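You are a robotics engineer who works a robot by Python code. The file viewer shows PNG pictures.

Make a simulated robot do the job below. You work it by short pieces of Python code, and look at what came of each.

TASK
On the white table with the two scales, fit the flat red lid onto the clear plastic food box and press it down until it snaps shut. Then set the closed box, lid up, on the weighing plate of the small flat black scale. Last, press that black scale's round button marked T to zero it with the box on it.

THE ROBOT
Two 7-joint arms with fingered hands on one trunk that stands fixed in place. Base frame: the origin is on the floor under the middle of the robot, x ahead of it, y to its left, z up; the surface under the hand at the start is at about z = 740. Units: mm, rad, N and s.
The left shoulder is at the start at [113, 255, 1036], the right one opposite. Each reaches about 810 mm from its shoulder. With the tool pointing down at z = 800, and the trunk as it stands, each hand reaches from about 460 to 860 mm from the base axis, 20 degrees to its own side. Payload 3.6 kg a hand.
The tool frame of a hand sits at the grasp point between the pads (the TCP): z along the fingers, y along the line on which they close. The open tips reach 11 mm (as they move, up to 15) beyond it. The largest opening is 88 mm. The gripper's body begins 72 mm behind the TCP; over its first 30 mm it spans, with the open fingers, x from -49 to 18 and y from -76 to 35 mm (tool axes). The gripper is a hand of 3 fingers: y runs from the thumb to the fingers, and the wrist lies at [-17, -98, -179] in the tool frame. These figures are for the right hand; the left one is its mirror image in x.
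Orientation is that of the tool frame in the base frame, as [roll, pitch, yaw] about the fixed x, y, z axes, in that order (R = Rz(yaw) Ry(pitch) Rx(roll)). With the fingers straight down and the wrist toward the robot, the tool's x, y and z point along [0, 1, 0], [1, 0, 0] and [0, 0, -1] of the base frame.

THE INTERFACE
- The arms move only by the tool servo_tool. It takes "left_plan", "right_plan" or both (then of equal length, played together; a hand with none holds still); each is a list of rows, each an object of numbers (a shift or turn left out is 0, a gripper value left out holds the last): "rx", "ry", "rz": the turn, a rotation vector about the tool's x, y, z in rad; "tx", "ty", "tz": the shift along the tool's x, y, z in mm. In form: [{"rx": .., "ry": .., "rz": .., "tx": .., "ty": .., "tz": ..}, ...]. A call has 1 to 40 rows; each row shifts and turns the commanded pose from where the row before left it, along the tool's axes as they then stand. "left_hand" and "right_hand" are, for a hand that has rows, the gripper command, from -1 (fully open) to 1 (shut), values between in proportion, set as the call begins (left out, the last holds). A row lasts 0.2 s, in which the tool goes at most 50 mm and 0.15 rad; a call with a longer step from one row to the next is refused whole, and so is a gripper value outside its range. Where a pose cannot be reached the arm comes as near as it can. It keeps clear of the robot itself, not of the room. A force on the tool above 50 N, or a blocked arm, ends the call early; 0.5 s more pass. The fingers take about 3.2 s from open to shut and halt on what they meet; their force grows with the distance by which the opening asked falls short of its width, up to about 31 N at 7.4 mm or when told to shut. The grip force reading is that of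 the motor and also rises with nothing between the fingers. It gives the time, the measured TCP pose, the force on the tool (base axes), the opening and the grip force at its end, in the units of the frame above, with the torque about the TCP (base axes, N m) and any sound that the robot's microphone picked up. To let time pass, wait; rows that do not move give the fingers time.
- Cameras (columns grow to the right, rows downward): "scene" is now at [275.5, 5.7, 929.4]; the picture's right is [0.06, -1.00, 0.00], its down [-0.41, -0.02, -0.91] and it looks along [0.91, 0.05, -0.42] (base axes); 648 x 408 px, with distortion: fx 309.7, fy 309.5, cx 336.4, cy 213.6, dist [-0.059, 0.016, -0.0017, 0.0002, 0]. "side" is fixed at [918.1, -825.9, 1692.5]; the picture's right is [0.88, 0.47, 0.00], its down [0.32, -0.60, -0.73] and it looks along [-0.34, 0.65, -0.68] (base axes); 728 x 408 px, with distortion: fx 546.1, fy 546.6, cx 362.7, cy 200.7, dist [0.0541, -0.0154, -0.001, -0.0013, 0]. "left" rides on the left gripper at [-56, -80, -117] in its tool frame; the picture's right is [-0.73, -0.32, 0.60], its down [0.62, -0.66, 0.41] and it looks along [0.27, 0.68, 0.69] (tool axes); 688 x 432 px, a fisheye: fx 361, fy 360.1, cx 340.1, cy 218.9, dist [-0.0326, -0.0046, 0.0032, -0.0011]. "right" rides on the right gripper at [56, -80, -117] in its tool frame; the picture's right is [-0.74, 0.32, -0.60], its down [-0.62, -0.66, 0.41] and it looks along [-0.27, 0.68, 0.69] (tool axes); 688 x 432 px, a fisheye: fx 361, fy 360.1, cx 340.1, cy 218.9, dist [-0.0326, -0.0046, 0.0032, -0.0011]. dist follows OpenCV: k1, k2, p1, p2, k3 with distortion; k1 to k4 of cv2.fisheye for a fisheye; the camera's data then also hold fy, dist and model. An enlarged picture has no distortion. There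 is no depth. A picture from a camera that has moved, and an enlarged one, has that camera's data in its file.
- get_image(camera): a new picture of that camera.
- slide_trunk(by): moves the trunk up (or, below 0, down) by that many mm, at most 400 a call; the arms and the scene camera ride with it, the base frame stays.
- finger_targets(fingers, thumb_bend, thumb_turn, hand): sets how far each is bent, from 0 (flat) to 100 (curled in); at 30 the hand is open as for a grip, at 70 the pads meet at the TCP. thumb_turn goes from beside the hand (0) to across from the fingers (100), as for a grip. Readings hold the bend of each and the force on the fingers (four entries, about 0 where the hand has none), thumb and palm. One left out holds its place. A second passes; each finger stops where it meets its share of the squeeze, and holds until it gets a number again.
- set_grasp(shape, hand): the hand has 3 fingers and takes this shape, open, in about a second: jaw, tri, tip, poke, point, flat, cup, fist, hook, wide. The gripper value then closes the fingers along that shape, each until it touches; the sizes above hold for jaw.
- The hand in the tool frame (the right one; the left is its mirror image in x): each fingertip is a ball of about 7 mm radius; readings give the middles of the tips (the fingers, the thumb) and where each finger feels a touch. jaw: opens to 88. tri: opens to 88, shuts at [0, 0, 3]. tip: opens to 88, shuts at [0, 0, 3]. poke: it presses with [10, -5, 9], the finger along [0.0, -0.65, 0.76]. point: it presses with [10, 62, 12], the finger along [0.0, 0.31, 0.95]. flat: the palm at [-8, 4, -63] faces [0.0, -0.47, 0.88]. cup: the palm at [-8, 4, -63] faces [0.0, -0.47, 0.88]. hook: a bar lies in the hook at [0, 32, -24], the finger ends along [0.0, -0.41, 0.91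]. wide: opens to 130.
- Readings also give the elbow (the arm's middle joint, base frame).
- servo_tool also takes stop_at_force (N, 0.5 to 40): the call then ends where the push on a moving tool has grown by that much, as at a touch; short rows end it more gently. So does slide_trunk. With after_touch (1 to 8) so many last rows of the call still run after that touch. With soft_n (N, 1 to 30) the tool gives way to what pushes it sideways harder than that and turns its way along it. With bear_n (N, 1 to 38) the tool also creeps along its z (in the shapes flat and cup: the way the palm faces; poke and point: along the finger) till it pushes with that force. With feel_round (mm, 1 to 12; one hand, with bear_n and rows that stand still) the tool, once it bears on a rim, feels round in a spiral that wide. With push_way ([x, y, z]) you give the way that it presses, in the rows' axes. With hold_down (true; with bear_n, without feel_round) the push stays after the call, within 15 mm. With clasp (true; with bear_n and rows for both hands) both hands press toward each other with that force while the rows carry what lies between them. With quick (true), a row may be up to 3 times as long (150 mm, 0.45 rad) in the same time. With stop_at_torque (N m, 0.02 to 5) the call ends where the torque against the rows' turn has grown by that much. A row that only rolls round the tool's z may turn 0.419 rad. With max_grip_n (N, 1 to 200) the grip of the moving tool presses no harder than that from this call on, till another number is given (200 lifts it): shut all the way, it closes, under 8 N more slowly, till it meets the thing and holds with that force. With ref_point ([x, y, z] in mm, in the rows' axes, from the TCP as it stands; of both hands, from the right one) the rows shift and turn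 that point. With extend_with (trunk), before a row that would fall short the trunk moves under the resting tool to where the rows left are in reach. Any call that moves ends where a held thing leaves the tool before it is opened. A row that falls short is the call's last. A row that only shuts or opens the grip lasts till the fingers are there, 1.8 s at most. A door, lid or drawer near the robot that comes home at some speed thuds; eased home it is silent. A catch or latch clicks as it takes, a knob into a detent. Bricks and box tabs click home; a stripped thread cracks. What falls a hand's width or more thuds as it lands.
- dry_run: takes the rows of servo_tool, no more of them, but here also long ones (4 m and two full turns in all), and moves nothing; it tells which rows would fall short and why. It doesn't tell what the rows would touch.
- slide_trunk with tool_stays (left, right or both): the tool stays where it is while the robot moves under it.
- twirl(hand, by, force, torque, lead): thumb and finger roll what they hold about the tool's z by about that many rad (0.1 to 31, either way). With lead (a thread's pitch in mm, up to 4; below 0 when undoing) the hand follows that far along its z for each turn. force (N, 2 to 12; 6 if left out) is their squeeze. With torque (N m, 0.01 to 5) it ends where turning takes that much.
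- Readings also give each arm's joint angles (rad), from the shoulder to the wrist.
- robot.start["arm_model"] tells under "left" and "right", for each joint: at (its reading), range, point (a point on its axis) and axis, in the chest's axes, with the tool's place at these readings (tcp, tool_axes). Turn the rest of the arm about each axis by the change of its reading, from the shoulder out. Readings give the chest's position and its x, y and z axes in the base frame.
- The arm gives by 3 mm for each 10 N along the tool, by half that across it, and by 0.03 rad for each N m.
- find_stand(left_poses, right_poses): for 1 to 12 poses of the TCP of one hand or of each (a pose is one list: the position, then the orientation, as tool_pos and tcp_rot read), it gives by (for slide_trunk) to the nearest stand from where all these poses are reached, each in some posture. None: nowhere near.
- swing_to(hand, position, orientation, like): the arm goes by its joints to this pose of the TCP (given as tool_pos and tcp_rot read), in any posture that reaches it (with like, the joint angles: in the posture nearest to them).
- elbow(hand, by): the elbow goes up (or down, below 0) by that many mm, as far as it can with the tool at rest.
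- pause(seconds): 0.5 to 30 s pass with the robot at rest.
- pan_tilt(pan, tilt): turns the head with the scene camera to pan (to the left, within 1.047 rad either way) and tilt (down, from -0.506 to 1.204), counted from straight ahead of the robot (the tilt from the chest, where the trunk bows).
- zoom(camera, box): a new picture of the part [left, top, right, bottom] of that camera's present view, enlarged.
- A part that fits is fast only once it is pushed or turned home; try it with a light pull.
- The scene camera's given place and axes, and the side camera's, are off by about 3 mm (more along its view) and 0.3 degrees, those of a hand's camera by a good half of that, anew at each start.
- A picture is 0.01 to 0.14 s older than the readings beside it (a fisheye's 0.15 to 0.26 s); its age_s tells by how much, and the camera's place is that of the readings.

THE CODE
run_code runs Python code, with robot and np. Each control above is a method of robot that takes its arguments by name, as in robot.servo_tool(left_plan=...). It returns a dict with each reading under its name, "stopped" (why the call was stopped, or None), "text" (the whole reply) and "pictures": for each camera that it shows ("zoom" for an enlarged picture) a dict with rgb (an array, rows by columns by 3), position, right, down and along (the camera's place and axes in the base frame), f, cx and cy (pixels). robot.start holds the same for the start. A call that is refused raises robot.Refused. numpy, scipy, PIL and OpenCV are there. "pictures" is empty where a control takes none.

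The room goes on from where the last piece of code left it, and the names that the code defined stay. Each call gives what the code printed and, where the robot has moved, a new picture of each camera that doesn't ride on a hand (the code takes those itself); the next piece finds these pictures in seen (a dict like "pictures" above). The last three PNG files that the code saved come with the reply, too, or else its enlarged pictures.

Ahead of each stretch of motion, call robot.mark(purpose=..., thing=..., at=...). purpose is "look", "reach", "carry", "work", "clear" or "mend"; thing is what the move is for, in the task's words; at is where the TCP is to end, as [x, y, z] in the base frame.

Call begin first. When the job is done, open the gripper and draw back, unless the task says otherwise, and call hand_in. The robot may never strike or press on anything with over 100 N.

Request:
begin()

```text
The code runs in /workdir/runs/start0.
clock: 0.0
left_tool_pos: [476.5, 283.9, 1054.6]
left_tcp_rot: [-3.14, 0.002, 1.572]
left_wrist_force: [0.2, 1.3, 0.7]
left_wrist_torque: [-0.02, -0.01, -0.01]
left_finger_gap: 87.8
left_grasp_force: 0.0
left_shape: jaw
left_bend: [30.0, 30.0, 97.0]
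left_finger forces: [0.0, 0.0, 0.0, 0.1, 0.0, 0.0]
left_fingertips: [[-9.9, 50.6, 3.5], [10.1, 51.0, 2.6], [-0.2, -51.4, 1.1]]
left_joint angles: [1.705, 0.958, -0.634, 2.171, 1.363, -2.014, 0.967]
left_elbow: [309.2, 497.1, 1037.8]
right_tool_pos: [513.7, -113.1, 981.7]
right_tcp_rot: [-3.139, 0.003, 1.571]
right_wrist_force: [0.4, 0.5, -0.3]
right_wrist_torque: [-0.03, 0.02, 0.0]
right_finger_gap: 87.8
right_grasp_force: 0.0
right_shape: jaw
right_bend: [30.0, 30.0, 97.0]
right_finger forces: [0.0, 0.0, 0.0, 0.1, 0.0, 0.1]
right_fingertips: [[9.7, 50.9, 3.0], [-9.6, 51.5, 2.9], [0.0, -51.1, 0.7]]
right_joint angles: [1.684, 0.483, -0.972, 2.11, 1.026, -2.018, 1.288]
right_elbow: [401.9, -377.6, 1015.5]
trunk travel left (down, up): [-182.0, 575.0]
chest position: [98.0, 0.7, 1039.8]
chest axes: [[0.9689, -0.0003, -0.2473], [0.0002, 1.0, -0.0005], [0.2473, 0.0005, 0.9689]]
head pan, tilt: [0.058, 0.424]
at 0 s; pictures: scene, side
```

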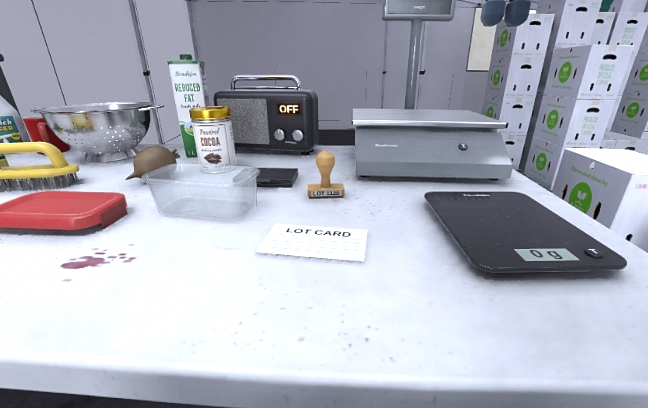

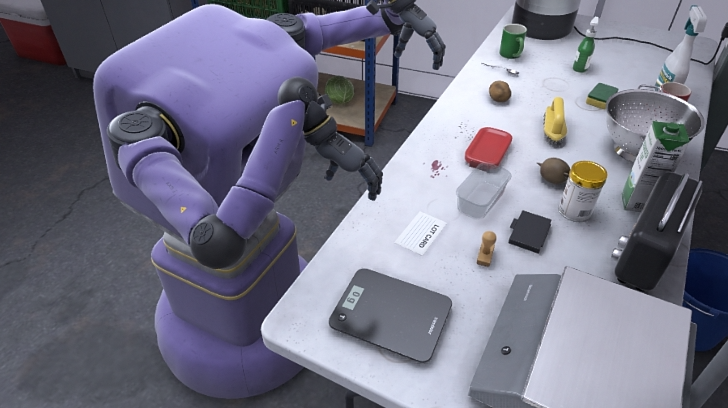

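```python
print(robot.start.keys())
print(robot.start['arm_model'])
from PIL import Image
for k,p in robot.start['pictures'].items():
    print(k,{a:b for a,b in p.items() if a!='rgb'})
z1=robot.zoom(camera='side',box=[430,110,550,230])
z2=robot.zoom(camera='scene',box=[0,130,280,270])
z3=robot.zoom(camera='scene',box=[410,170,648,300])
print(z1['text'])
print({a:b for a,b in z1['pictures']['zoom'].items() if a!='rgb'}, z1['pictures']['zoom']['rgb'].shape)
```

```text
dict_keys(['stopped', 'text', 'clock', 'left_tool_pos', 'left_tcp_rot', 'left_wrist_force', 'left_wrist_torque', 'left_finger_gap', 'left_grasp_force', 'left_shape', 'left_bend', 'left_finger forces', 'left_fingertips', 'left_joint angles', 'left_elbow', 'right_tool_pos', 'right_tcp_rot', 'right_wrist_force', 'right_wrist_torque', 'right_finger_gap', 'right_grasp_force', 'right_shape', 'right_bend', 'right_finger forces', 'right_fingertips', 'right_joint angles', 'right_elbow', 'trunk travel left (down, up)', 'chest position', 'chest axes', 'head pan, tilt', 'pictures', 'arm_model'])
{'left': {'at': [1.70519, 0.95888, -0.63425, 2.17136, 1.36397, -2.01481, 0.96674], 'range': [[-1.15192, 2.96706], [-0.40143, 2.56563], [-2.56563, 2.56563], [0.03491, 2.51327], [-2.86234, 2.86234], [-2.00713, 2.00713], [-3.00197, 3.00197]], 'point': [[15.4, 186.0, 0.2], [15.4, 254.1, 0.3], [68.6, 330.7, 7.8], [203.6, 499.5, 50.4], [221.8, 445.1, 128.2], [218.5, 299.4, 259.0], [261.5, 299.4, 224.8]], 'axis': [[0.0001, -1.0, -0.0005], [-0.1383, -0.0005, 0.9904], [-0.5688, -0.8186, -0.0798], [0.735, -0.4623, -0.496], [0.0169, 0.7438, -0.6682], [-0.5124, -0.5674, -0.6446], [-0.7826, -0.0005, 0.6226]], 'slides': [False, False, False, False, False, False, False], 'tcp': [358.0, 282.8, 110.2], 'tool_axes': [[0.0, 1.0, 0.0008], [0.9682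, -0.0002, 0.2503], [0.2503, 0.0008, -0.9682]]}, 'right': {'at': [1.68459, 0.48293, -0.97145, 2.11028, 1.02556, -2.01812, 1.28788], 'range': [[-1.15192, 2.96706], [-0.40143, 2.56563], [-2.56563, 2.56563], [0.03491, 2.51327], [-2.86234, 2.86234], [-2.00713, 2.00713], [-3.00197, 3.00197]], 'point': [[15.5, -187.1, 0.1], [15.5, -255.2, 0.0], [97.8, -298.6, 9.8], [299.0, -378.7, 50.1], [309.0, -299.6, 104.8], [273.3, -130.0, 196.1], [316.3, -130.0, 161.8]], 'axis': [[0.0001, -1.0, -0.0005], [0.1177, 0.0005, -0.9931], [0.8795, -0.4643, 0.104], [-0.3572, -0.5, 0.7889], [-0.1822, 0.8657, 0.4662], [0.5979, -0.2788, 0.7515], [0.7826, 0.0003, -0.6226]], 'slides': [False, False, False, False, False, False, False], 'tcp': [412.8, -113.3, 47.3], 'tool_axes': [[-0.0004, 1.0, -0.0001], [0.9682, 0.0004, 0.2503], [0.2503, 0.0, -0.9682]]}}
scene {'position': array([275.5,   5.7, 929.4]), 'right': array([ 5.660e-02, -9.984e-01,  3.000e-04]), 'down': array([-0.415 , -0.0238, -0.9095]), 'along': array([ 0.9081,  0.0513, -0.4157]), 'f': 309.7, 'cx': 336.4, 'cy': 213.6, 'fy': 309.5, 'dist': array([-0.059 ,  0.016 , -0.0017,  0.0002,  0.    ]), 'model': 'radial', 'age_s': 0.068}
right {'position': array([ 433.8,  -55.5, 1098.3]), 'right': array([ 0.3191, -0.7339,  0.5996]), 'down': array([-0.6644, -0.6245, -0.4107]), 'along': array([ 0.6759, -0.2672, -0.6868]), 'f': 361.0, 'cx': 340.1, 'cy': 218.9, 'fy': 360.1, 'dist': array([-0.0326, -0.0046,  0.0032, -0.0011]), 'model': 'fisheye', 'age_s': 0.194}
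left {'position': array([ 397.7,  227.5, 1172.3]), 'right': array([-0.3201, -0.7337, -0.5994]), 'down': array([-0.6646,  0.6248, -0.4098]), 'along': array([ 0.6751,  0.2672, -0.6876]), 'f': 361.0, 'cx': 340.1, 'cy': 218.9, 'fy': 360.1, 'dist': array([-0.0326, -0.0046,  0.0032, -0.0011]), 'model': 'fisheye', 'age_s': 0.221}
side {'position': array([ 918.1, -825.9, 1692.5]), 'right': array([0.8842, 0.4671, 0.    ]), 'down': array([ 0.3175, -0.6009, -0.7336]), 'along': array([-0.3427,  0.6486, -0.6796]), 'f': 546.1, 'cx': 362.7, 'cy': 200.7, 'fy': 546.6, 'dist': array([ 0.0541, -0.0154, -0.001 , -0.0013,  0.    ]), 'model': 'radial', 'age_s': 0.089}
3.42 times; it has an f, cx and cy of its own
{'position': array([ 918.1, -825.9, 1692.5]), 'right': array([0.8842, 0.4671, 0.    ]), 'down': array([ 0.3175, -0.6009, -0.7336]), 'along': array([-0.3427,  0.6486, -0.6796]), 'f': 1866.4, 'cx': -69.5, 'cy': 308.7, 'age_s': 0.089} (409, 728, 3)
at 0 s; pictures: 002_zoom.png, 003_zoom.png, 004_zoom.png
```

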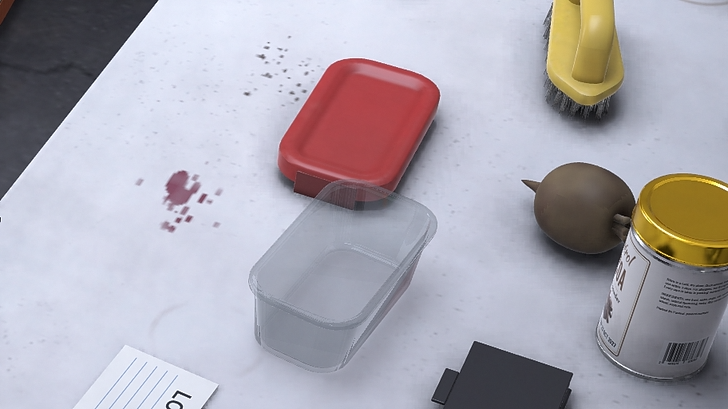

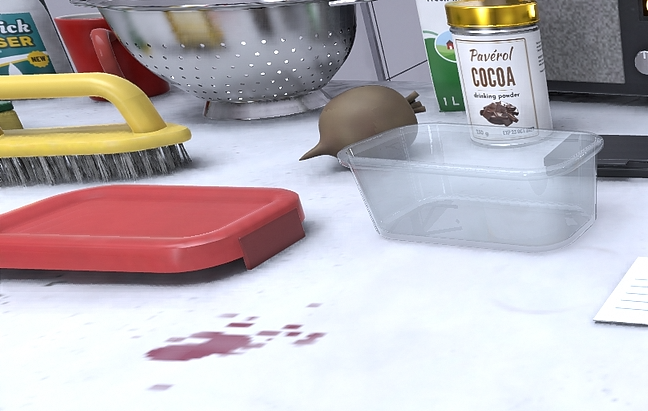

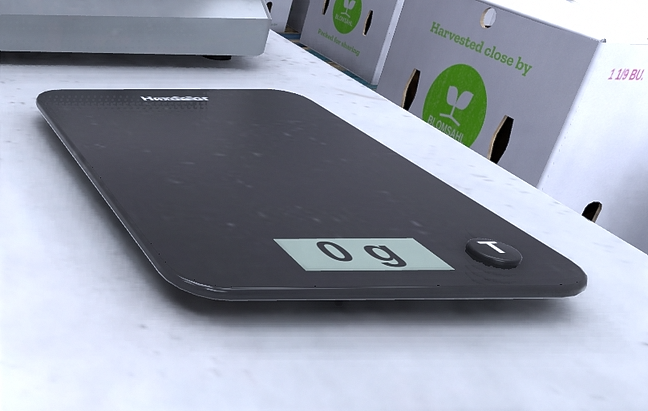

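```python
import cv2
from scipy.spatial.transform import Rotation as Rot
def save(p,name): Image.fromarray(p['rgb'] if isinstance(p,dict) else p).save(name)
L0=robot.get_image(camera='left')['pictures']['left']; R0=robot.get_image(camera='right')['pictures']['right']
save(L0,'L0.png'); save(R0,'R0.png')
```

```text
at 0 s; pictures: L0.png, R0.png
```

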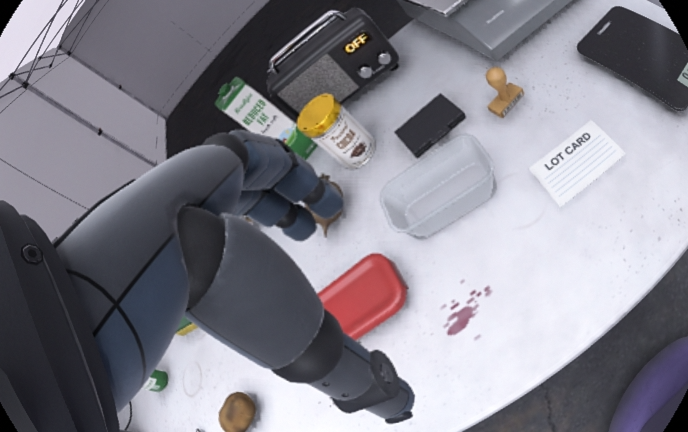

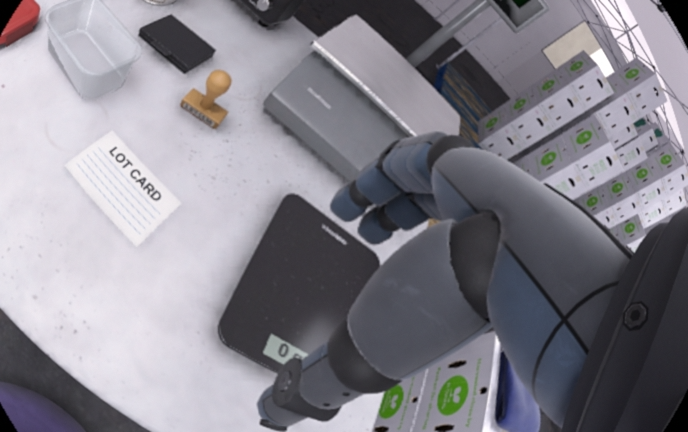

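```python
def camR(p):
    R=np.array([p['right'],p['down'],p['along']],float)
    u,s,vt=np.linalg.svd(R); return u@vt
def proj(p,X):
    X=np.atleast_2d(np.array(X,float)); c=(X-p['position'])@camR(p).T
    fx=p['f']; fy=p.get('fy',fx)
    x=c[:,0]/c[:,2]; y=c[:,1]/c[:,2]
    m=p.get('model')
    if m=='radial':
        k1,k2,p1,p2,k3=p['dist']; r2=x*x+y*y; d=1+k1*r2+k2*r2**2+k3*r2**3
        x,y=x*d+2*p1*x*y+p2*(r2+2*x*x), y*d+p1*(r2+2*y*y)+2*p2*x*y
    elif m=='fisheye':
        rr=np.hypot(c[:,0],c[:,1])+1e-12; th=np.arctan2(rr,c[:,2]); k=p['dist']
        td=th*(1+k[0]*th**2+k[1]*th**4+k[2]*th**6+k[3]*th**8); x=c[:,0]*td/rr; y=c[:,1]*td/rr
    return np.stack([fx*x+p['cx'],fy*y+p['cy']],1)
def ray(p,uv):
    fx=p['f']; fy=p.get('fy',fx); K=np.array([[fx,0,p['cx']],[0,fy,p['cy']],[0,0,1.]])
    q=np.array(uv,float).reshape(1,1,2); m=p.get('model')
    if m=='radial': n=cv2.undistortPoints(q,K,np.array(p['dist'])).ravel()
    elif m=='fisheye': n=cv2.fisheye.undistortPoints(q,K,np.array(p['dist']).reshape(4,1)).ravel()
    else: n=np.array([(uv[0]-p['cx'])/fx,(uv[1]-p['cy'])/fy])
    d=camR(p).T@np.array([n[0],n[1],1.]); return np.array(p['position'],float),d/np.linalg.norm(d)
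def onz(p,uv,z):
    o,d=ray(p,uv); return o+d*(z-o[2])/d[2]
def tri(*obs):
    A=np.zeros((3,3));b=np.zeros(3);rs=[ray(p,uv) for p,uv in obs]
    for o,d in rs:
        M=np.eye(3)-np.outer(d,d);A+=M;b+=M@o
    X=np.linalg.solve(A,b)
    return X,[round(float(np.linalg.norm(np.cross(X-o,d))),2) for o,d in rs]
def zoom(c,box): return robot.zoom(camera=c,box=box)['pictures']['zoom']
np.set_printoptions(precision=2,suppress=True)
S0=robot.start['pictures']['scene'];D0=robot.start['pictures']['side']
zDl=zoom('side',[455,117,525,185]); zDb=zoom('side',[450,157,520,225]); zSl=zoom('scene',[0,175,140,255])
```

```text
at 0 s; pictures: 007_zoom.png, 008_zoom.png, 009_zoom.png
```

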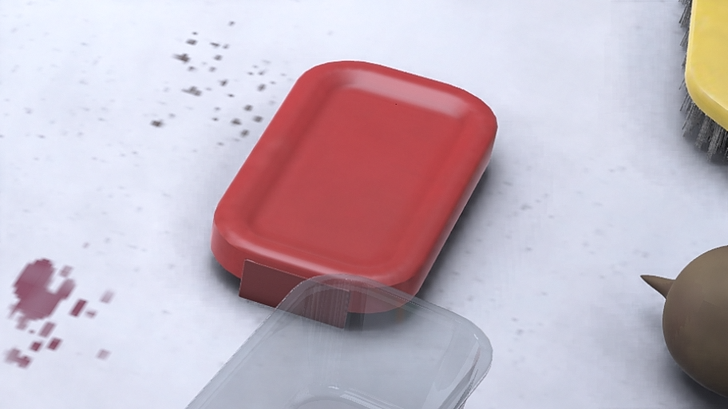

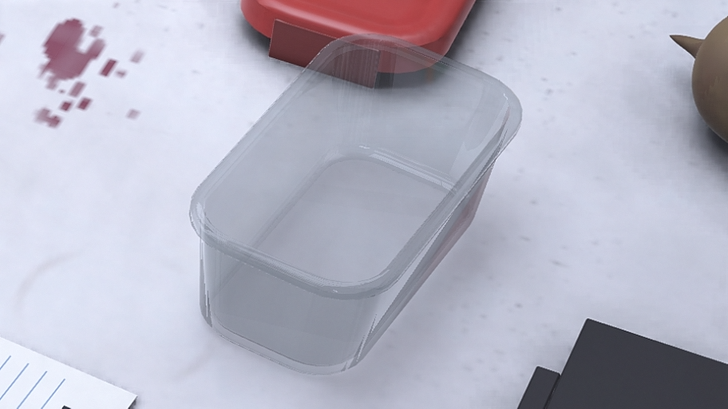

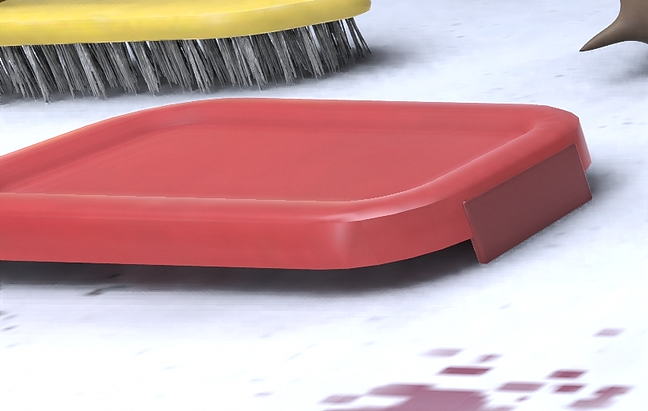

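```python
zSb=zoom('scene',[135,150,270,232]); zLb=zoom('left',[370,125,510,245]); zLl=zoom('left',[300,240,430,350])
```

```text
at 0 s; pictures: 010_zoom.png, 011_zoom.png, 012_zoom.png
```

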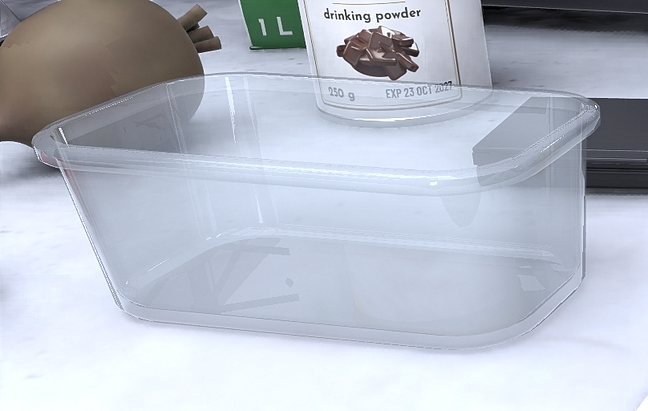

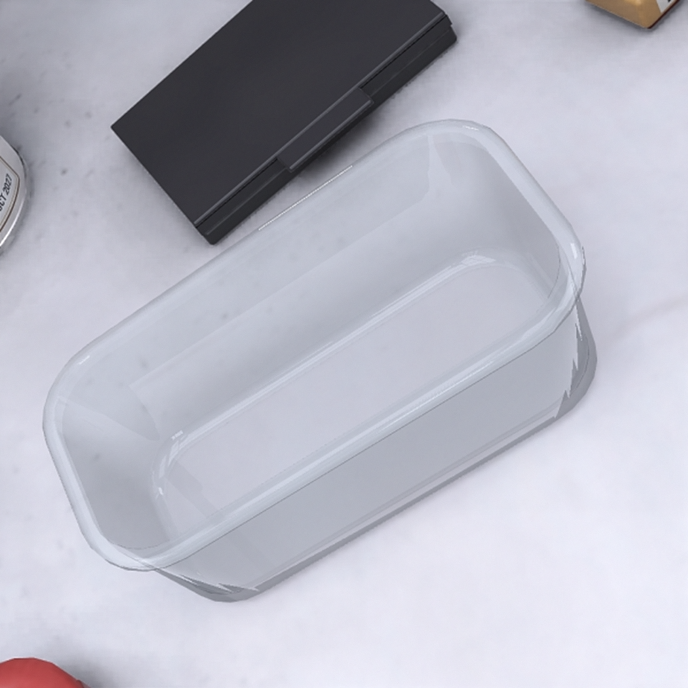

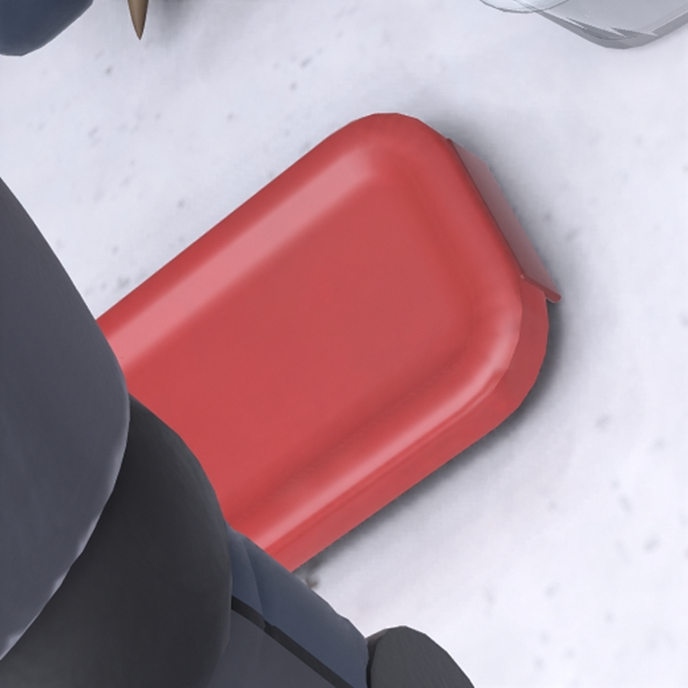

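```python
print('tab near top',tri((zDl,(245,259)),(zSl,(465,202)),(zLl,(524,276))))
print('tab near bot',tri((zDl,(239,296)),(zSl,(484,263)),(zLl,(560,299))))
print('tab far top',tri((zDl,(350,290)),(zSl,(576,144)),(zLl,(450,139))))
print('tab far bot',tri((zDl,(345,329)),(zSl,(592,199))))
print('beet tip',tri((zDl,(641,276)),(zSl,(580,50)),(zLl,(140,39))))
zDc=zoom('side',[385,200,460,262]); zSc=zoom('scene',[245,205,380,275]); zLc=zoom('left',[520,112,635,215]); 
```

```text
tab near top (array([630.63, 349.23, 757.22]), [1.12, 1.69, 2.27])
tab near bot (array([630.63, 349.85, 735.45]), [1.33, 1.92, 2.39])
tab far top (array([679.94, 349.  , 757.19]), [0.61, 1.72, 2.12])
tab far bot (array([680.13, 351.01, 733.97]), [0.7, 0.7])
beet tip (array([792.21, 428.83, 752.56]), [1.8, 2.03, 2.56])
at 0 s; pictures: 013_zoom.png, 014_zoom.png, 015_zoom.png
```

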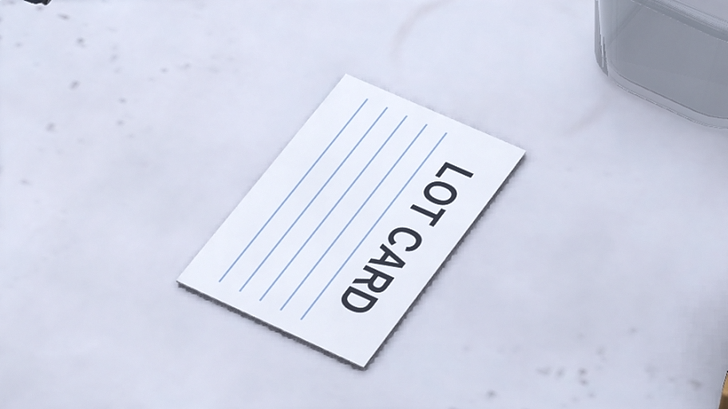

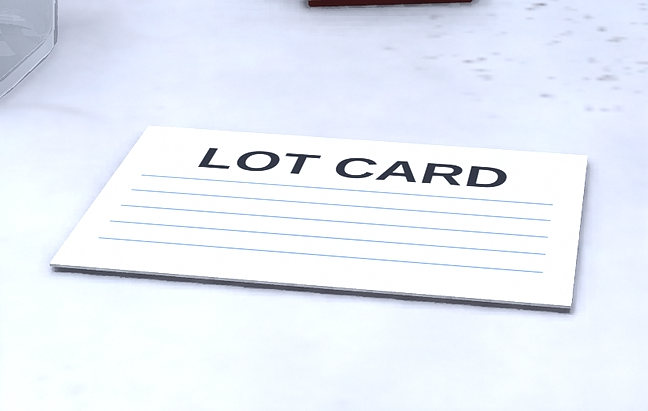

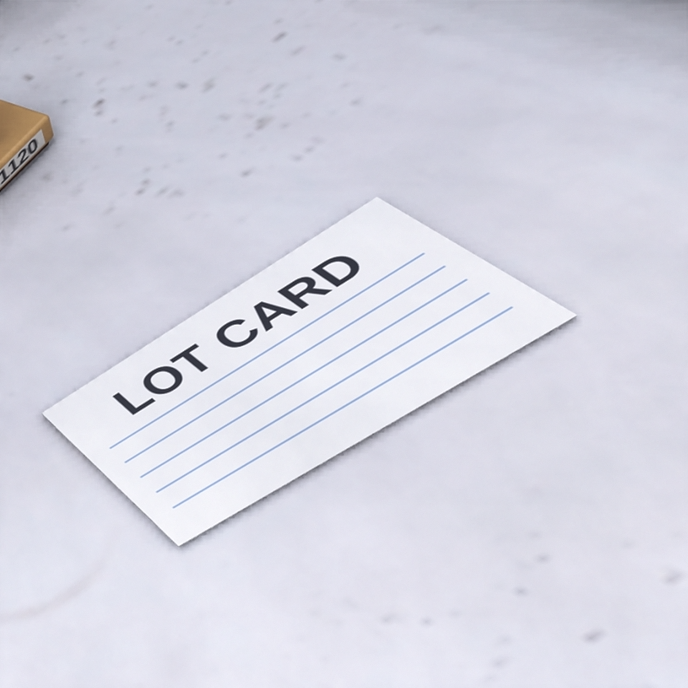

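```python
zRc=zoom('right',[55,120,195,255]); zRb=zoom('right',[30,0,160,110]); zDs=zoom('side',[315,260,465,372])
```

```text
at 0 s; pictures: 016_zoom.png, 017_zoom.png, 018_zoom.png
```

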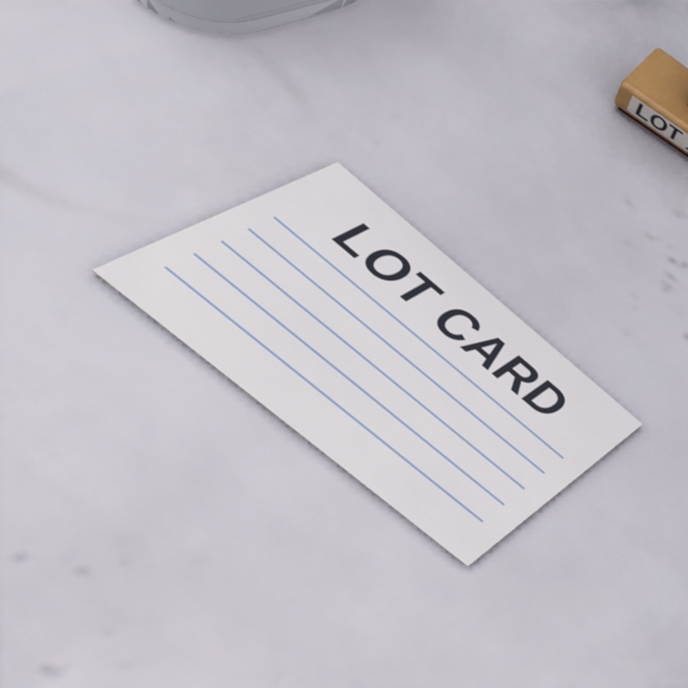

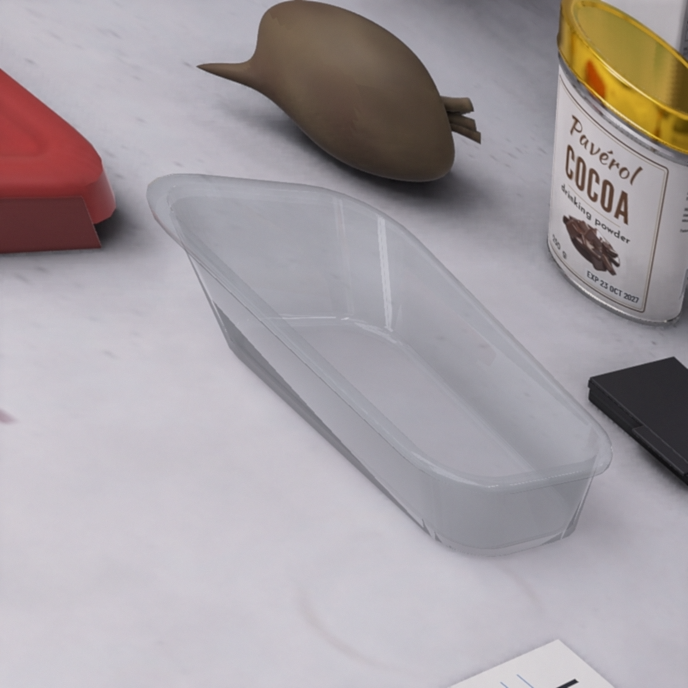

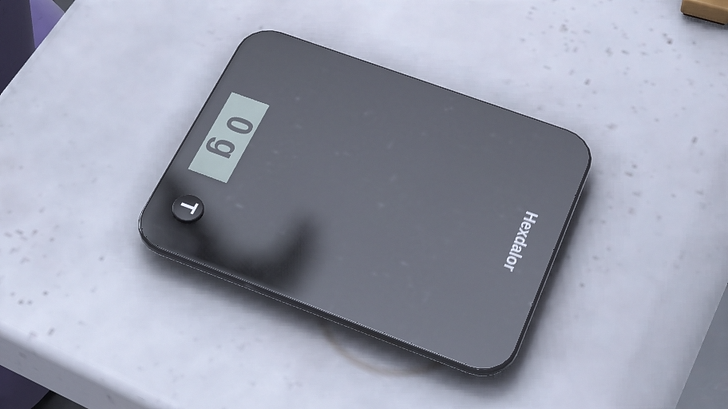

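```python
from scipy.optimize import least_squares
Z3=z3['pictures']['zoom'];Z1=z1['pictures']['zoom'];Z2=z2['pictures']['zoom']
for p in [zDl,zDb,zDc,zDs,Z1,D0]: p['cam']='side'
for p in [zSl,zSb,zSc,Z2,Z3,S0]: p['cam']='scene'
for p in [zLl,zLb,zLc,L0]: p['cam']='left'
for p in [zRb,zRc,R0]: p['cam']='right'
feats={
'c1':[(zDc,(346,73)),(zSc,(50,264)),(zLc,(179,546)),(zRc,(93,270))],
'c2':[(zDc,(526,151)),(zSc,(148,126)),(zLc,(42,414)),(zRc,(338,162))],
'c3':[(zDc,(364,366)),(zSc,(588,155)),(zLc,(378,197)),(zRc,(642,424))],
'c4':[(zDc,(177,280)),(zSc,(571,306)),(zLc,(577,315)),(zRc,(468,566))],
'd1':[(zDs,(232,92)),(Z3,(305,270))],'d2':[(zDs,(269,104)),(Z3,(273,239))],
'd3':[(zDs,(226,183)),(Z3,(412,238))],'d4':[(zDs,(188,169)),(Z3,(455,269))],
'T':[(zDs,(188,207)),(Z3,(493,248))],
'beet':[(zDl,(641,276)),(zSl,(580,50)),(zLl,(140,39)),(zRb,(197,67))],
'tnt':[(zDl,(245,259)),(zSl,(465,202)),(zLl,(524,276))],
'tnb':[(zDl,(239,296)),(zSl,(484,263)),(zLl,(560,299))],
'tft':[(zDl,(350,290)),(zSl,(576,144)),(zLl,(450,139)),(zRb,(83,198))],
'tfb':[(zDl,(345,329)),(zSl,(592,199)),(zRb,(100,247))],
'i1':[(zDb,(588,319)),(zRb,(589,378)),(zLb,(194,224))],
'i2':[(Z1,(573,373)),(zRb,(673,358)),(zLb,(111,126))],
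}
cams=['side','scene','left','right']
sig={'side':([3,3,5],.3),'scene':([3,3,5],.3),'left':([2,2,3],.2),'right':([2,2,3],.2)}
corr={c:np.zeros(6) for c in cams}
def fix(p,cc=None):
    c=(cc or corr)[p['cam']]; R=camR(p); q=dict(p)
    q['position']=np.array(p['position'])+R.T@c[:3]
    R2=Rot.from_rotvec(np.radians(c[3:])).as_matrix()@R
    q['right'],q['down'],q['along']=R2; return q
def BA(feats,known={}):
    names=list(feats); X0=np.array([known[n][0] if n in known else tri(*feats[n])[0] for n in names])
    def res(v):
        cc={c:v[6*i:6*i+6] for i,c in enumerate(cams)}; X=v[24:].reshape(-1,3); r=[]
        for c in cams: r+=list(cc[c][:3]/np.array(sig[c][0]))+list(cc[c][3:]/sig[c][1])
        for n,x in zip(names,X):
            for p,uv in feats[n]: r+=list((proj(fix(p,cc),x)[0]-uv)/1.2)
            if n in known: r+=list((x-known[n][0])/known[n][1])
        return np.array(r)
    s=least_squares(res,np.r_[np.zeros(24),X0.ravel()],loss='soft_l1',f_scale=2)
    return {c:s.x[6*i:6*i+6] for i,c in enumerate(cams)},dict(zip(names,s.x[24:].reshape(-1,3))),s
corr,XX,s=BA(feats)
print(corr); 
for n in XX: print(n,XX[n],[np.round(proj(fix(p),XX[n])[0]-uv,1) for p,uv in feats[n]])
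```

```text
{'side': array([-0.88,  1.27, -0.79, -0.12,  0.03,  0.18]), 'scene': array([-0.08, -2.73, -1.02,  0.03, -0.1 , -0.01]), 'left': array([ 0.59,  0.9 , -1.7 ,  0.14, -0.08,  0.06]), 'right': array([-0.44, -0.9 ,  2.24, -0.01, -0.24, -0.03])}
c1 [580.4  118.03 740.03] [array([0.1, 0.6]), array([ 0. , -0.3]), array([0.3, 0.2]), array([-0.3, -0.1])]
c2 [656.52 111.58 740.04] [array([ 0.6, -0.3]), array([0.6, 0.2]), array([-0.2, -0.5]), array([-0.7,  0.4])]
c3 [645.42 -15.72 740.09] [array([-0.6,  0.2]), array([-0.4,  0.1]), array([-0.3, -0.4]), array([0.1, 0.1])]
c4 [569.53  -9.1  739.63] [array([-0.5,  0.2]), array([-0.1, -0.1]), array([0.1, 0.3]), array([ 0.2, -0.4])]
d1 [ 553.19 -176.84  755.64] [array([ 0.2, -0.1]), array([0.1, 0.1])]
d2 [ 576.51 -174.97  755.93] [array([-0.3,  0.2]), array([-0.2, -0.2])]
d3 [ 581.35 -235.41  755.44] [array([ 0.3, -0.1]), array([0.1, 0.1])]
d4 [ 557.52 -237.35  755.56] [array([-0.1,  0. ]), array([-0., -0.])]
T [ 571.27 -260.97  757.59] [array([ 0.4, -0.1]), array([0.2, 0.1])]
beet [789.24 427.44 755.24] [array([ 0.1, -0.5]), array([0.2, 0.6]), array([ 0.1, -0.3]), array([-0.1, -0.1])]
tnt [628.09 347.77 760.27] [array([ 0.5, -0.1]), array([-0.1, -0.1]), array([0.3, 0.1])]
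tnb [627.99 348.39 738.75] [array([ 0.4, -1.1]), array([0.9, 0.1]), array([0.1, 0.6])]
tft [677.4  347.53 759.84] [array([-0.5,  2.2]), array([-0.5, -0.6]), array([-0.5, -0.6]), array([-0.7,  0.4])]
tfb [678.22 348.93 738.12] [array([-0.2, -0.7]), array([-0.8,  0.2]), array([1. , 0.2])]
i1 [808.24 226.9  754.54] [array([-0.2, -0.1]), array([ 0.5, -0.1]), array([-0.1,  0.3])]
i2 [879.63 226.75 754.71] [array([-0.1,  0.3]), array([ 0.4, -0.7]), array([0.2, 0.3])]
at 0 s; pictures: none, as the robot has not moved
```

```python
def rrect(cx,cy,yaw,hw,hl,r,z,n=12):
    pts=[]
    for sx,sy,a0 in [(1,1,0),(-1,1,90),(-1,-1,180),(1,-1,270)]:
        for a in np.radians(np.linspace(a0,a0+90,n)):
            pts.append([sx*(hw-r)+r*np.cos(a),sy*(hl-r)+r*np.sin(a)])
    pts=np.array(pts+[pts[0]]); c,s_=np.cos(yaw),np.sin(yaw)
    return np.c_[cx+c*pts[:,0]-s_*pts[:,1],cy+s_*pts[:,0]+c*pts[:,1],np.full(len(pts),z)]
def hull_d(P2,uvs):
    h=cv2.convexHull(P2.astype(np.float32),returnPoints=False).ravel(); H=P2[h]
    A=H;B=np.roll(H,-1,0);E=B-A;N=np.c_[E[:,1],-E[:,0]];N/=np.linalg.norm(N,axis=1,keepdims=True)+1e-12
    if ((H.mean(0)-A)*N).sum(1).mean()>0:N=-N
    return np.array([((np.array(u)-A)*N).sum(1).max() for u in uvs])
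def overlay(p,curves,name,pts=[],sc=1,fx=True):
    im=cv2.resize(p['rgb'].copy(),None,fx=sc,fy=sc,interpolation=cv2.INTER_CUBIC); q=fix(p) if fx else p
    cols=[(0,255,0),(0,0,255),(255,255,0),(255,0,255),(0,255,255)]
    for i,c in enumerate(curves):
        u=(proj(q,c)+.5)*sc-.5; cv2.polylines(im,[np.round(u*16).astype(np.int32)],False,cols[i%5],1,cv2.LINE_AA,4)
    for u in pts: cv2.circle(im,(int(u[0]*sc),int(u[1]*sc)),2,(255,0,0),-1)
    if name: save(im,name)
    return im
boxobs=[(zLb,[(43,425),(49,392),(70,359),(100,335),(200,269),(300,200),(400,134),(430,121),(465,120),(494,132),(540,187),(575,236),(585,265),(580,290),(115,566),(90,546),(60,480)]),
(zDb,[(190,212),(196,192),(250,128),(300,73),(325,47),(350,35),(385,35),(440,55),(490,76),(513,93),(522,113),(517,132),(194,229)]),
(zSb,[(32,144),(45,128),(100,105),(170,82),(230,73),(330,78),(500,90),(570,93),(597,103),(600,118),(37,157)]),
(zRb,[(147,195),(155,179),(180,173),(250,179),(320,186),(360,199),(390,217),(480,305),(560,388),(603,432),(612,455),(606,470),(158,222)])]
def boxm(v): return np.r_[rrect(*v[:6],v[6]),rrect(*v[:6],v[6]-3),rrect(v[0],v[1],v[2],v[3]-1,v[4]-1,v[5]-1,v[6]+1)]
def rb(v): return np.concatenate([hull_d(proj(fix(p),boxm(v)),u) for p,u in boxobs])
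sb=least_squares(rb,[680,215,-.1,45,70,20,790],x_scale=[1,1,.01,1,1,1,1]); vb=sb.x
print(vb,np.degrees(vb[2]),np.abs(sb.fun).max(),sb.fun.std())
for i,(p,u) in enumerate(boxobs[:3]): overlay(p,[rrect(*vb),rrect(vb[0],vb[1],vb[2],vb[3]-7,vb[4]-7,vb[5]-5,739)],f'o{i}.png',u)
```

```text
[702.15 229.33  -0.14  45.2   81.54  25.72 797.65] -8.080966731902468 2.454218701608241 0.9229685667385162
at 0 s; pictures: o0.png, o1.png, o2.png
```

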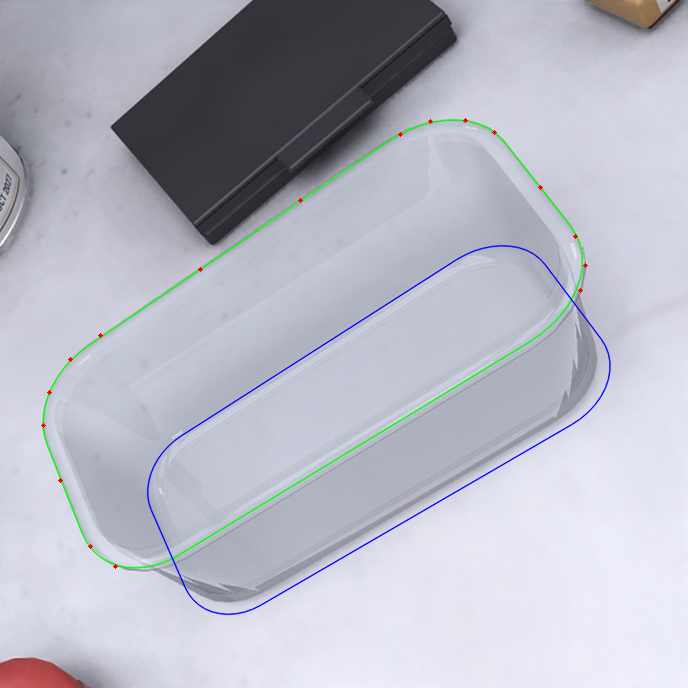

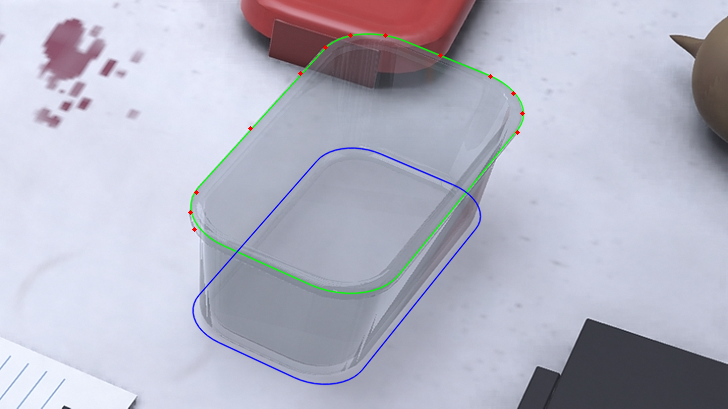

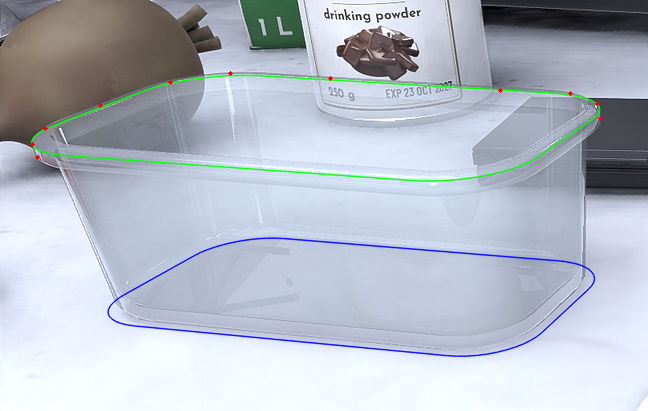

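```python
def redmask(p):
    a=p['rgb'].astype(float); return ((a[...,0]-a[...,1])/(a[...,0]+a[...,1]+20)>0.17)&((a[...,0]-a[...,2])>20)&(abs(a[...,1]-a[...,2])<0.25*a[...,0])
def redcont(p,keep=None,step=12):
    m=redmask(p).astype(np.uint8); cs,_=cv2.findContours(m,cv2.RETR_EXTERNAL,cv2.CHAIN_APPROX_NONE)
    c=max(cs,key=cv2.contourArea)[:,0,:][::step]; h,w=m.shape
    return [tuple(u) for u in c if 2<u[0]<w-3 and 2<u[1]<h-3 and (keep is None or keep(*u))]
lidobs=[(zDl,redcont(zDl,lambda u,v: not(236<u<418 and v>270))),
(zSl,redcont(zSl,lambda u,v: not(u>462 and v>168) and not (u>400 and v>245))),
(zLl,redcont(zLl,lambda u,v: not(u>445 and v<310) and not(u<300 and v>315))),
(zRb,redcont(zRb,lambda u,v: v<212))]
def lidm(v):
    cx,cy,yaw,hw,hl,r,zt,zb,ch=v
    return np.r_[rrect(cx,cy,yaw,hw,hl,r,zb),rrect(cx,cy,yaw,hw,hl,r,zt-ch),rrect(cx,cy,yaw,hw-ch,hl-ch,r-ch,zt)]
def rl(v): return np.concatenate([hull_d(proj(fix(p),lidm(v)),u) for p,u in lidobs])
sl=least_squares(rl,[653,433,0,48,84,28,762,746,2],x_scale=[1,1,.01,1,1,1,1,1,1],loss='soft_l1'); vl=sl.x
print(vl,np.degrees(vl[2]),np.abs(sl.fun).max(),sl.fun.std())
for i,(p,u) in enumerate(lidobs[:3]): overlay(p,np.split(lidm(vl),3),f'o{i}.png',u)
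```

```text
[652.28 432.22  -0.    48.09  84.28  29.72 765.07 748.12   0.02] -0.05896426631199788 3.197714541154582 0.8220893351755616
at 0 s; pictures: o0.png, o1.png, o2.png
```

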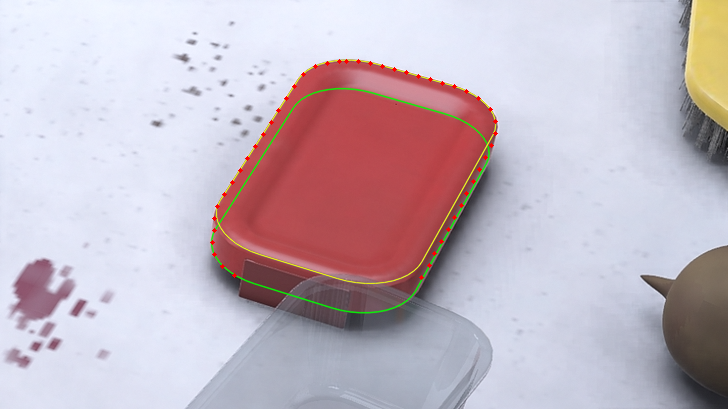

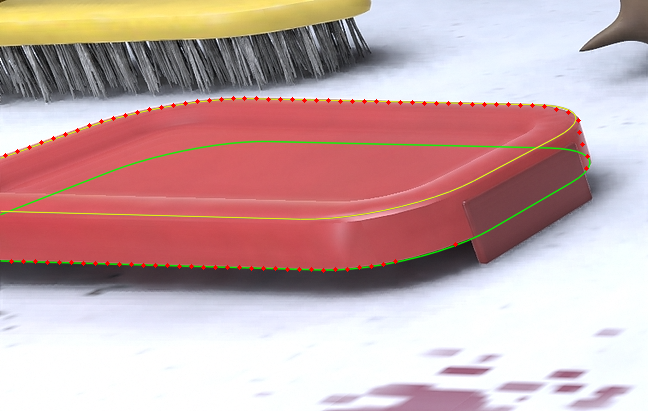

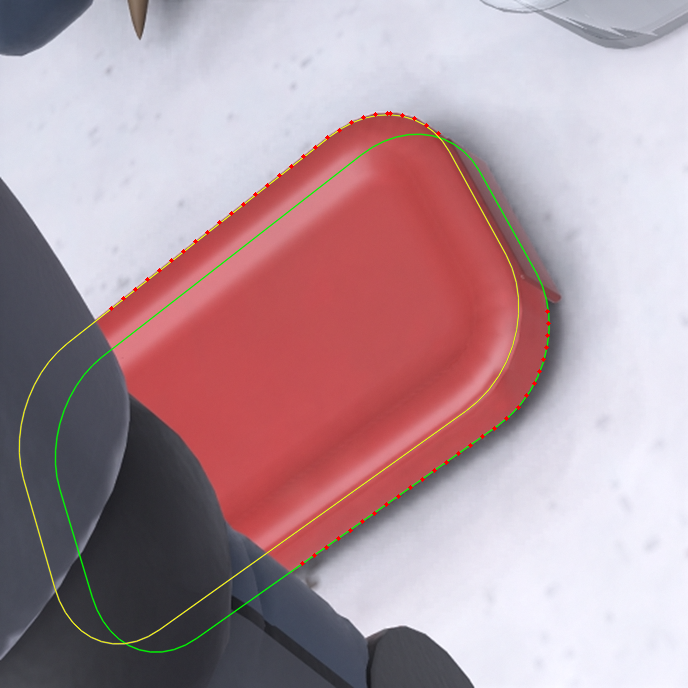

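```python
scobs=[(zDs,[(139,228),(143,210),(190,130),(240,46),(252,34),(270,30),(400,70),(565,127),(585,140),(591,160),(560,250),(518,352),(505,371),(485,376),(320,316),(160,256),(144,244)]),
(Z3,[(37,100),(45,91),(70,89),(270,89),(300,95),(440,180),(575,263),(587,280),(575,295),(400,299),(220,300),(180,290),(160,272),(100,192)])]
def scm(v): return np.r_[rrect(*v,755.6),rrect(*v,751.5)]
ss=least_squares(lambda v:np.concatenate([hull_d(proj(fix(p),scm(v)),u) for p,u in scobs]),[655,-200,.07,110,80,18],x_scale=[1,1,.01,1,1,1]); vs=ss.x
print(vs,np.degrees(vs[2]),ss.fun.std())
Rdown=np.array([[0,1,0],[1,0,0],[0,0,-1.]]).T
def Rz(d): return Rot.from_euler('z',d,degrees=True).as_matrix()
def Ry(d): return Rot.from_euler('y',d,degrees=True).as_matrix()
def Rx(d): return Rot.from_euler('x',d,degrees=True).as_matrix()
def rpy(R): return [float(a) for a in Rot.from_matrix(R).as_euler('xyz')]
def P6(p,R): return [float(a) for a in p]+rpy(R)
def pose(r,h): return np.array(r[h+'_tool_pos'],float),Rot.from_euler('xyz',r[h+'_tcp_rot']).as_matrix()
for yaw in [4,-8,-25,-45,-65,-86]:
  for x in [655,672]:
    r=robot.find_stand(left_poses=[P6([652,432,758],Rdown),P6([702,229,795],Rz(-8)@Rdown),P6([x,-198,812],Rz(yaw)@Rdown),P6([x,-198,850],Rz(yaw)@Rdown)])
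    print(yaw,x,r['text'])
print('cocoa',tri((fix(S0),(209,111)),(fix(D0),(589,172))),'stamp',tri((fix(S0),(325,152)),(fix(D0),(489,235))))
```

```text
[ 653.57 -199.9     0.07  110.52   85.34   20.07] 3.9587738298904043 1.9446169567818061
4 655 by: None
4 672 by: None
-8 655 by: None
-8 672 by: None
-25 655 by: None
-25 672 by: None
-45 655 by: None
-45 672 by: None
-65 655 by: None
-65 672 by: None
-86 655 by: None
-86 672 by: None
cocoa (array([921.9 , 305.41, 862.7 ]), [0.6, 0.6]) stamp (array([772.32,  50.27, 812.96]), [1.82, 1.82])
at 0 s; pictures: scene, side
```

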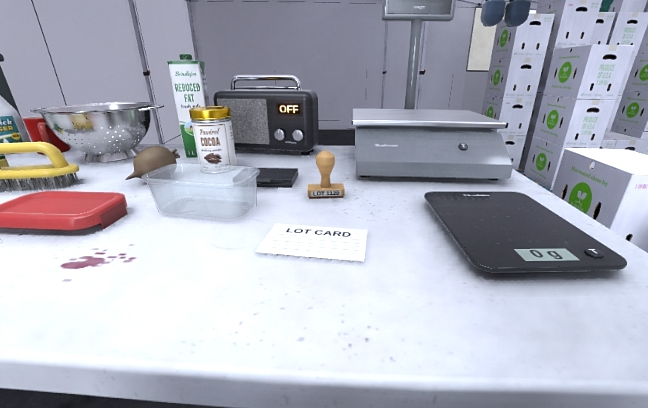

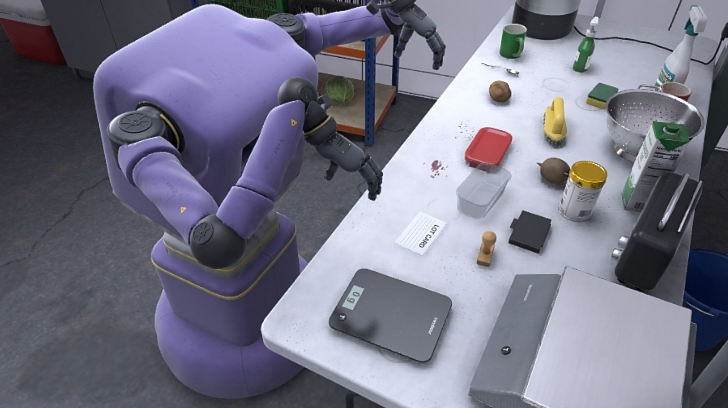

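```python
def fs(h,*ps): 
    return robot.find_stand(**{h+'_poses':[P6(p,R) for p,R in ps]})['text']
print('lid',fs('left',([652,432,758],Rdown)))
print('box',fs('left',([702,229,795],Rz(-8)@Rdown)))
for tilt in [0,15,30]:
  for yaw in [4,-25,-45,-65,-86]:
    print('L scale',tilt,yaw,fs('left',([665,-198,812],Rz(yaw)@Ry(-tilt)@Rdown)))
for roll in [0,15,30,45,60]:
  for tilt in [0,15,30]:
    print('R box',roll,tilt,fs('right',([702,229,790],Rz(-8)@Rx(roll)@Ry(-tilt)@Rdown)), '| scale',fs('right',([670,-198,807],Rz(4)@Rx(roll)@Ry(-tilt)@Rdown)))
```

```text
lid by: -100.0
box by: -100.0
L scale 0 4 by: None
L scale 0 -25 by: None
L scale 0 -45 by: None
L scale 0 -65 by: None
L scale 0 -86 by: None
L scale 15 4 by: None
L scale 15 -25 by: None
L scale 15 -45 by: None
L scale 15 -65 by: -100.0
L scale 15 -86 by: None
L scale 30 4 by: None
L scale 30 -25 by: 0.0
L scale 30 -45 by: 0.0
L scale 30 -65 by: -100.0
L scale 30 -86 by: None
R box 0 0 by: None | scale by: 0.0
R box 0 15 by: None | scale by: 0.0
R box 0 30 by: None | scale by: 0.0
R box 15 0 by: None | scale by: 0.0
R box 15 15 by: None | scale by: 0.0
R box 15 30 by: None | scale by: 0.0
R box 30 0 by: None | scale by: 0.0
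R box 30 15 by: -100.0 | scale by: 0.0
R box 30 30 by: None | scale by: 0.0
R box 45 0 by: -100.0 | scale by: -100.0
R box 45 15 by: -100.0 | scale by: 0.0
R box 45 30 by: -100.0 | scale by: 0.0
R box 60 0 by: -100.0 | scale by: -100.0
R box 60 15 by: -100.0 | scale by: 0.0
R box 60 30 by: -100.0 | scale by: 0.0
at 0 s; pictures: scene, side
```

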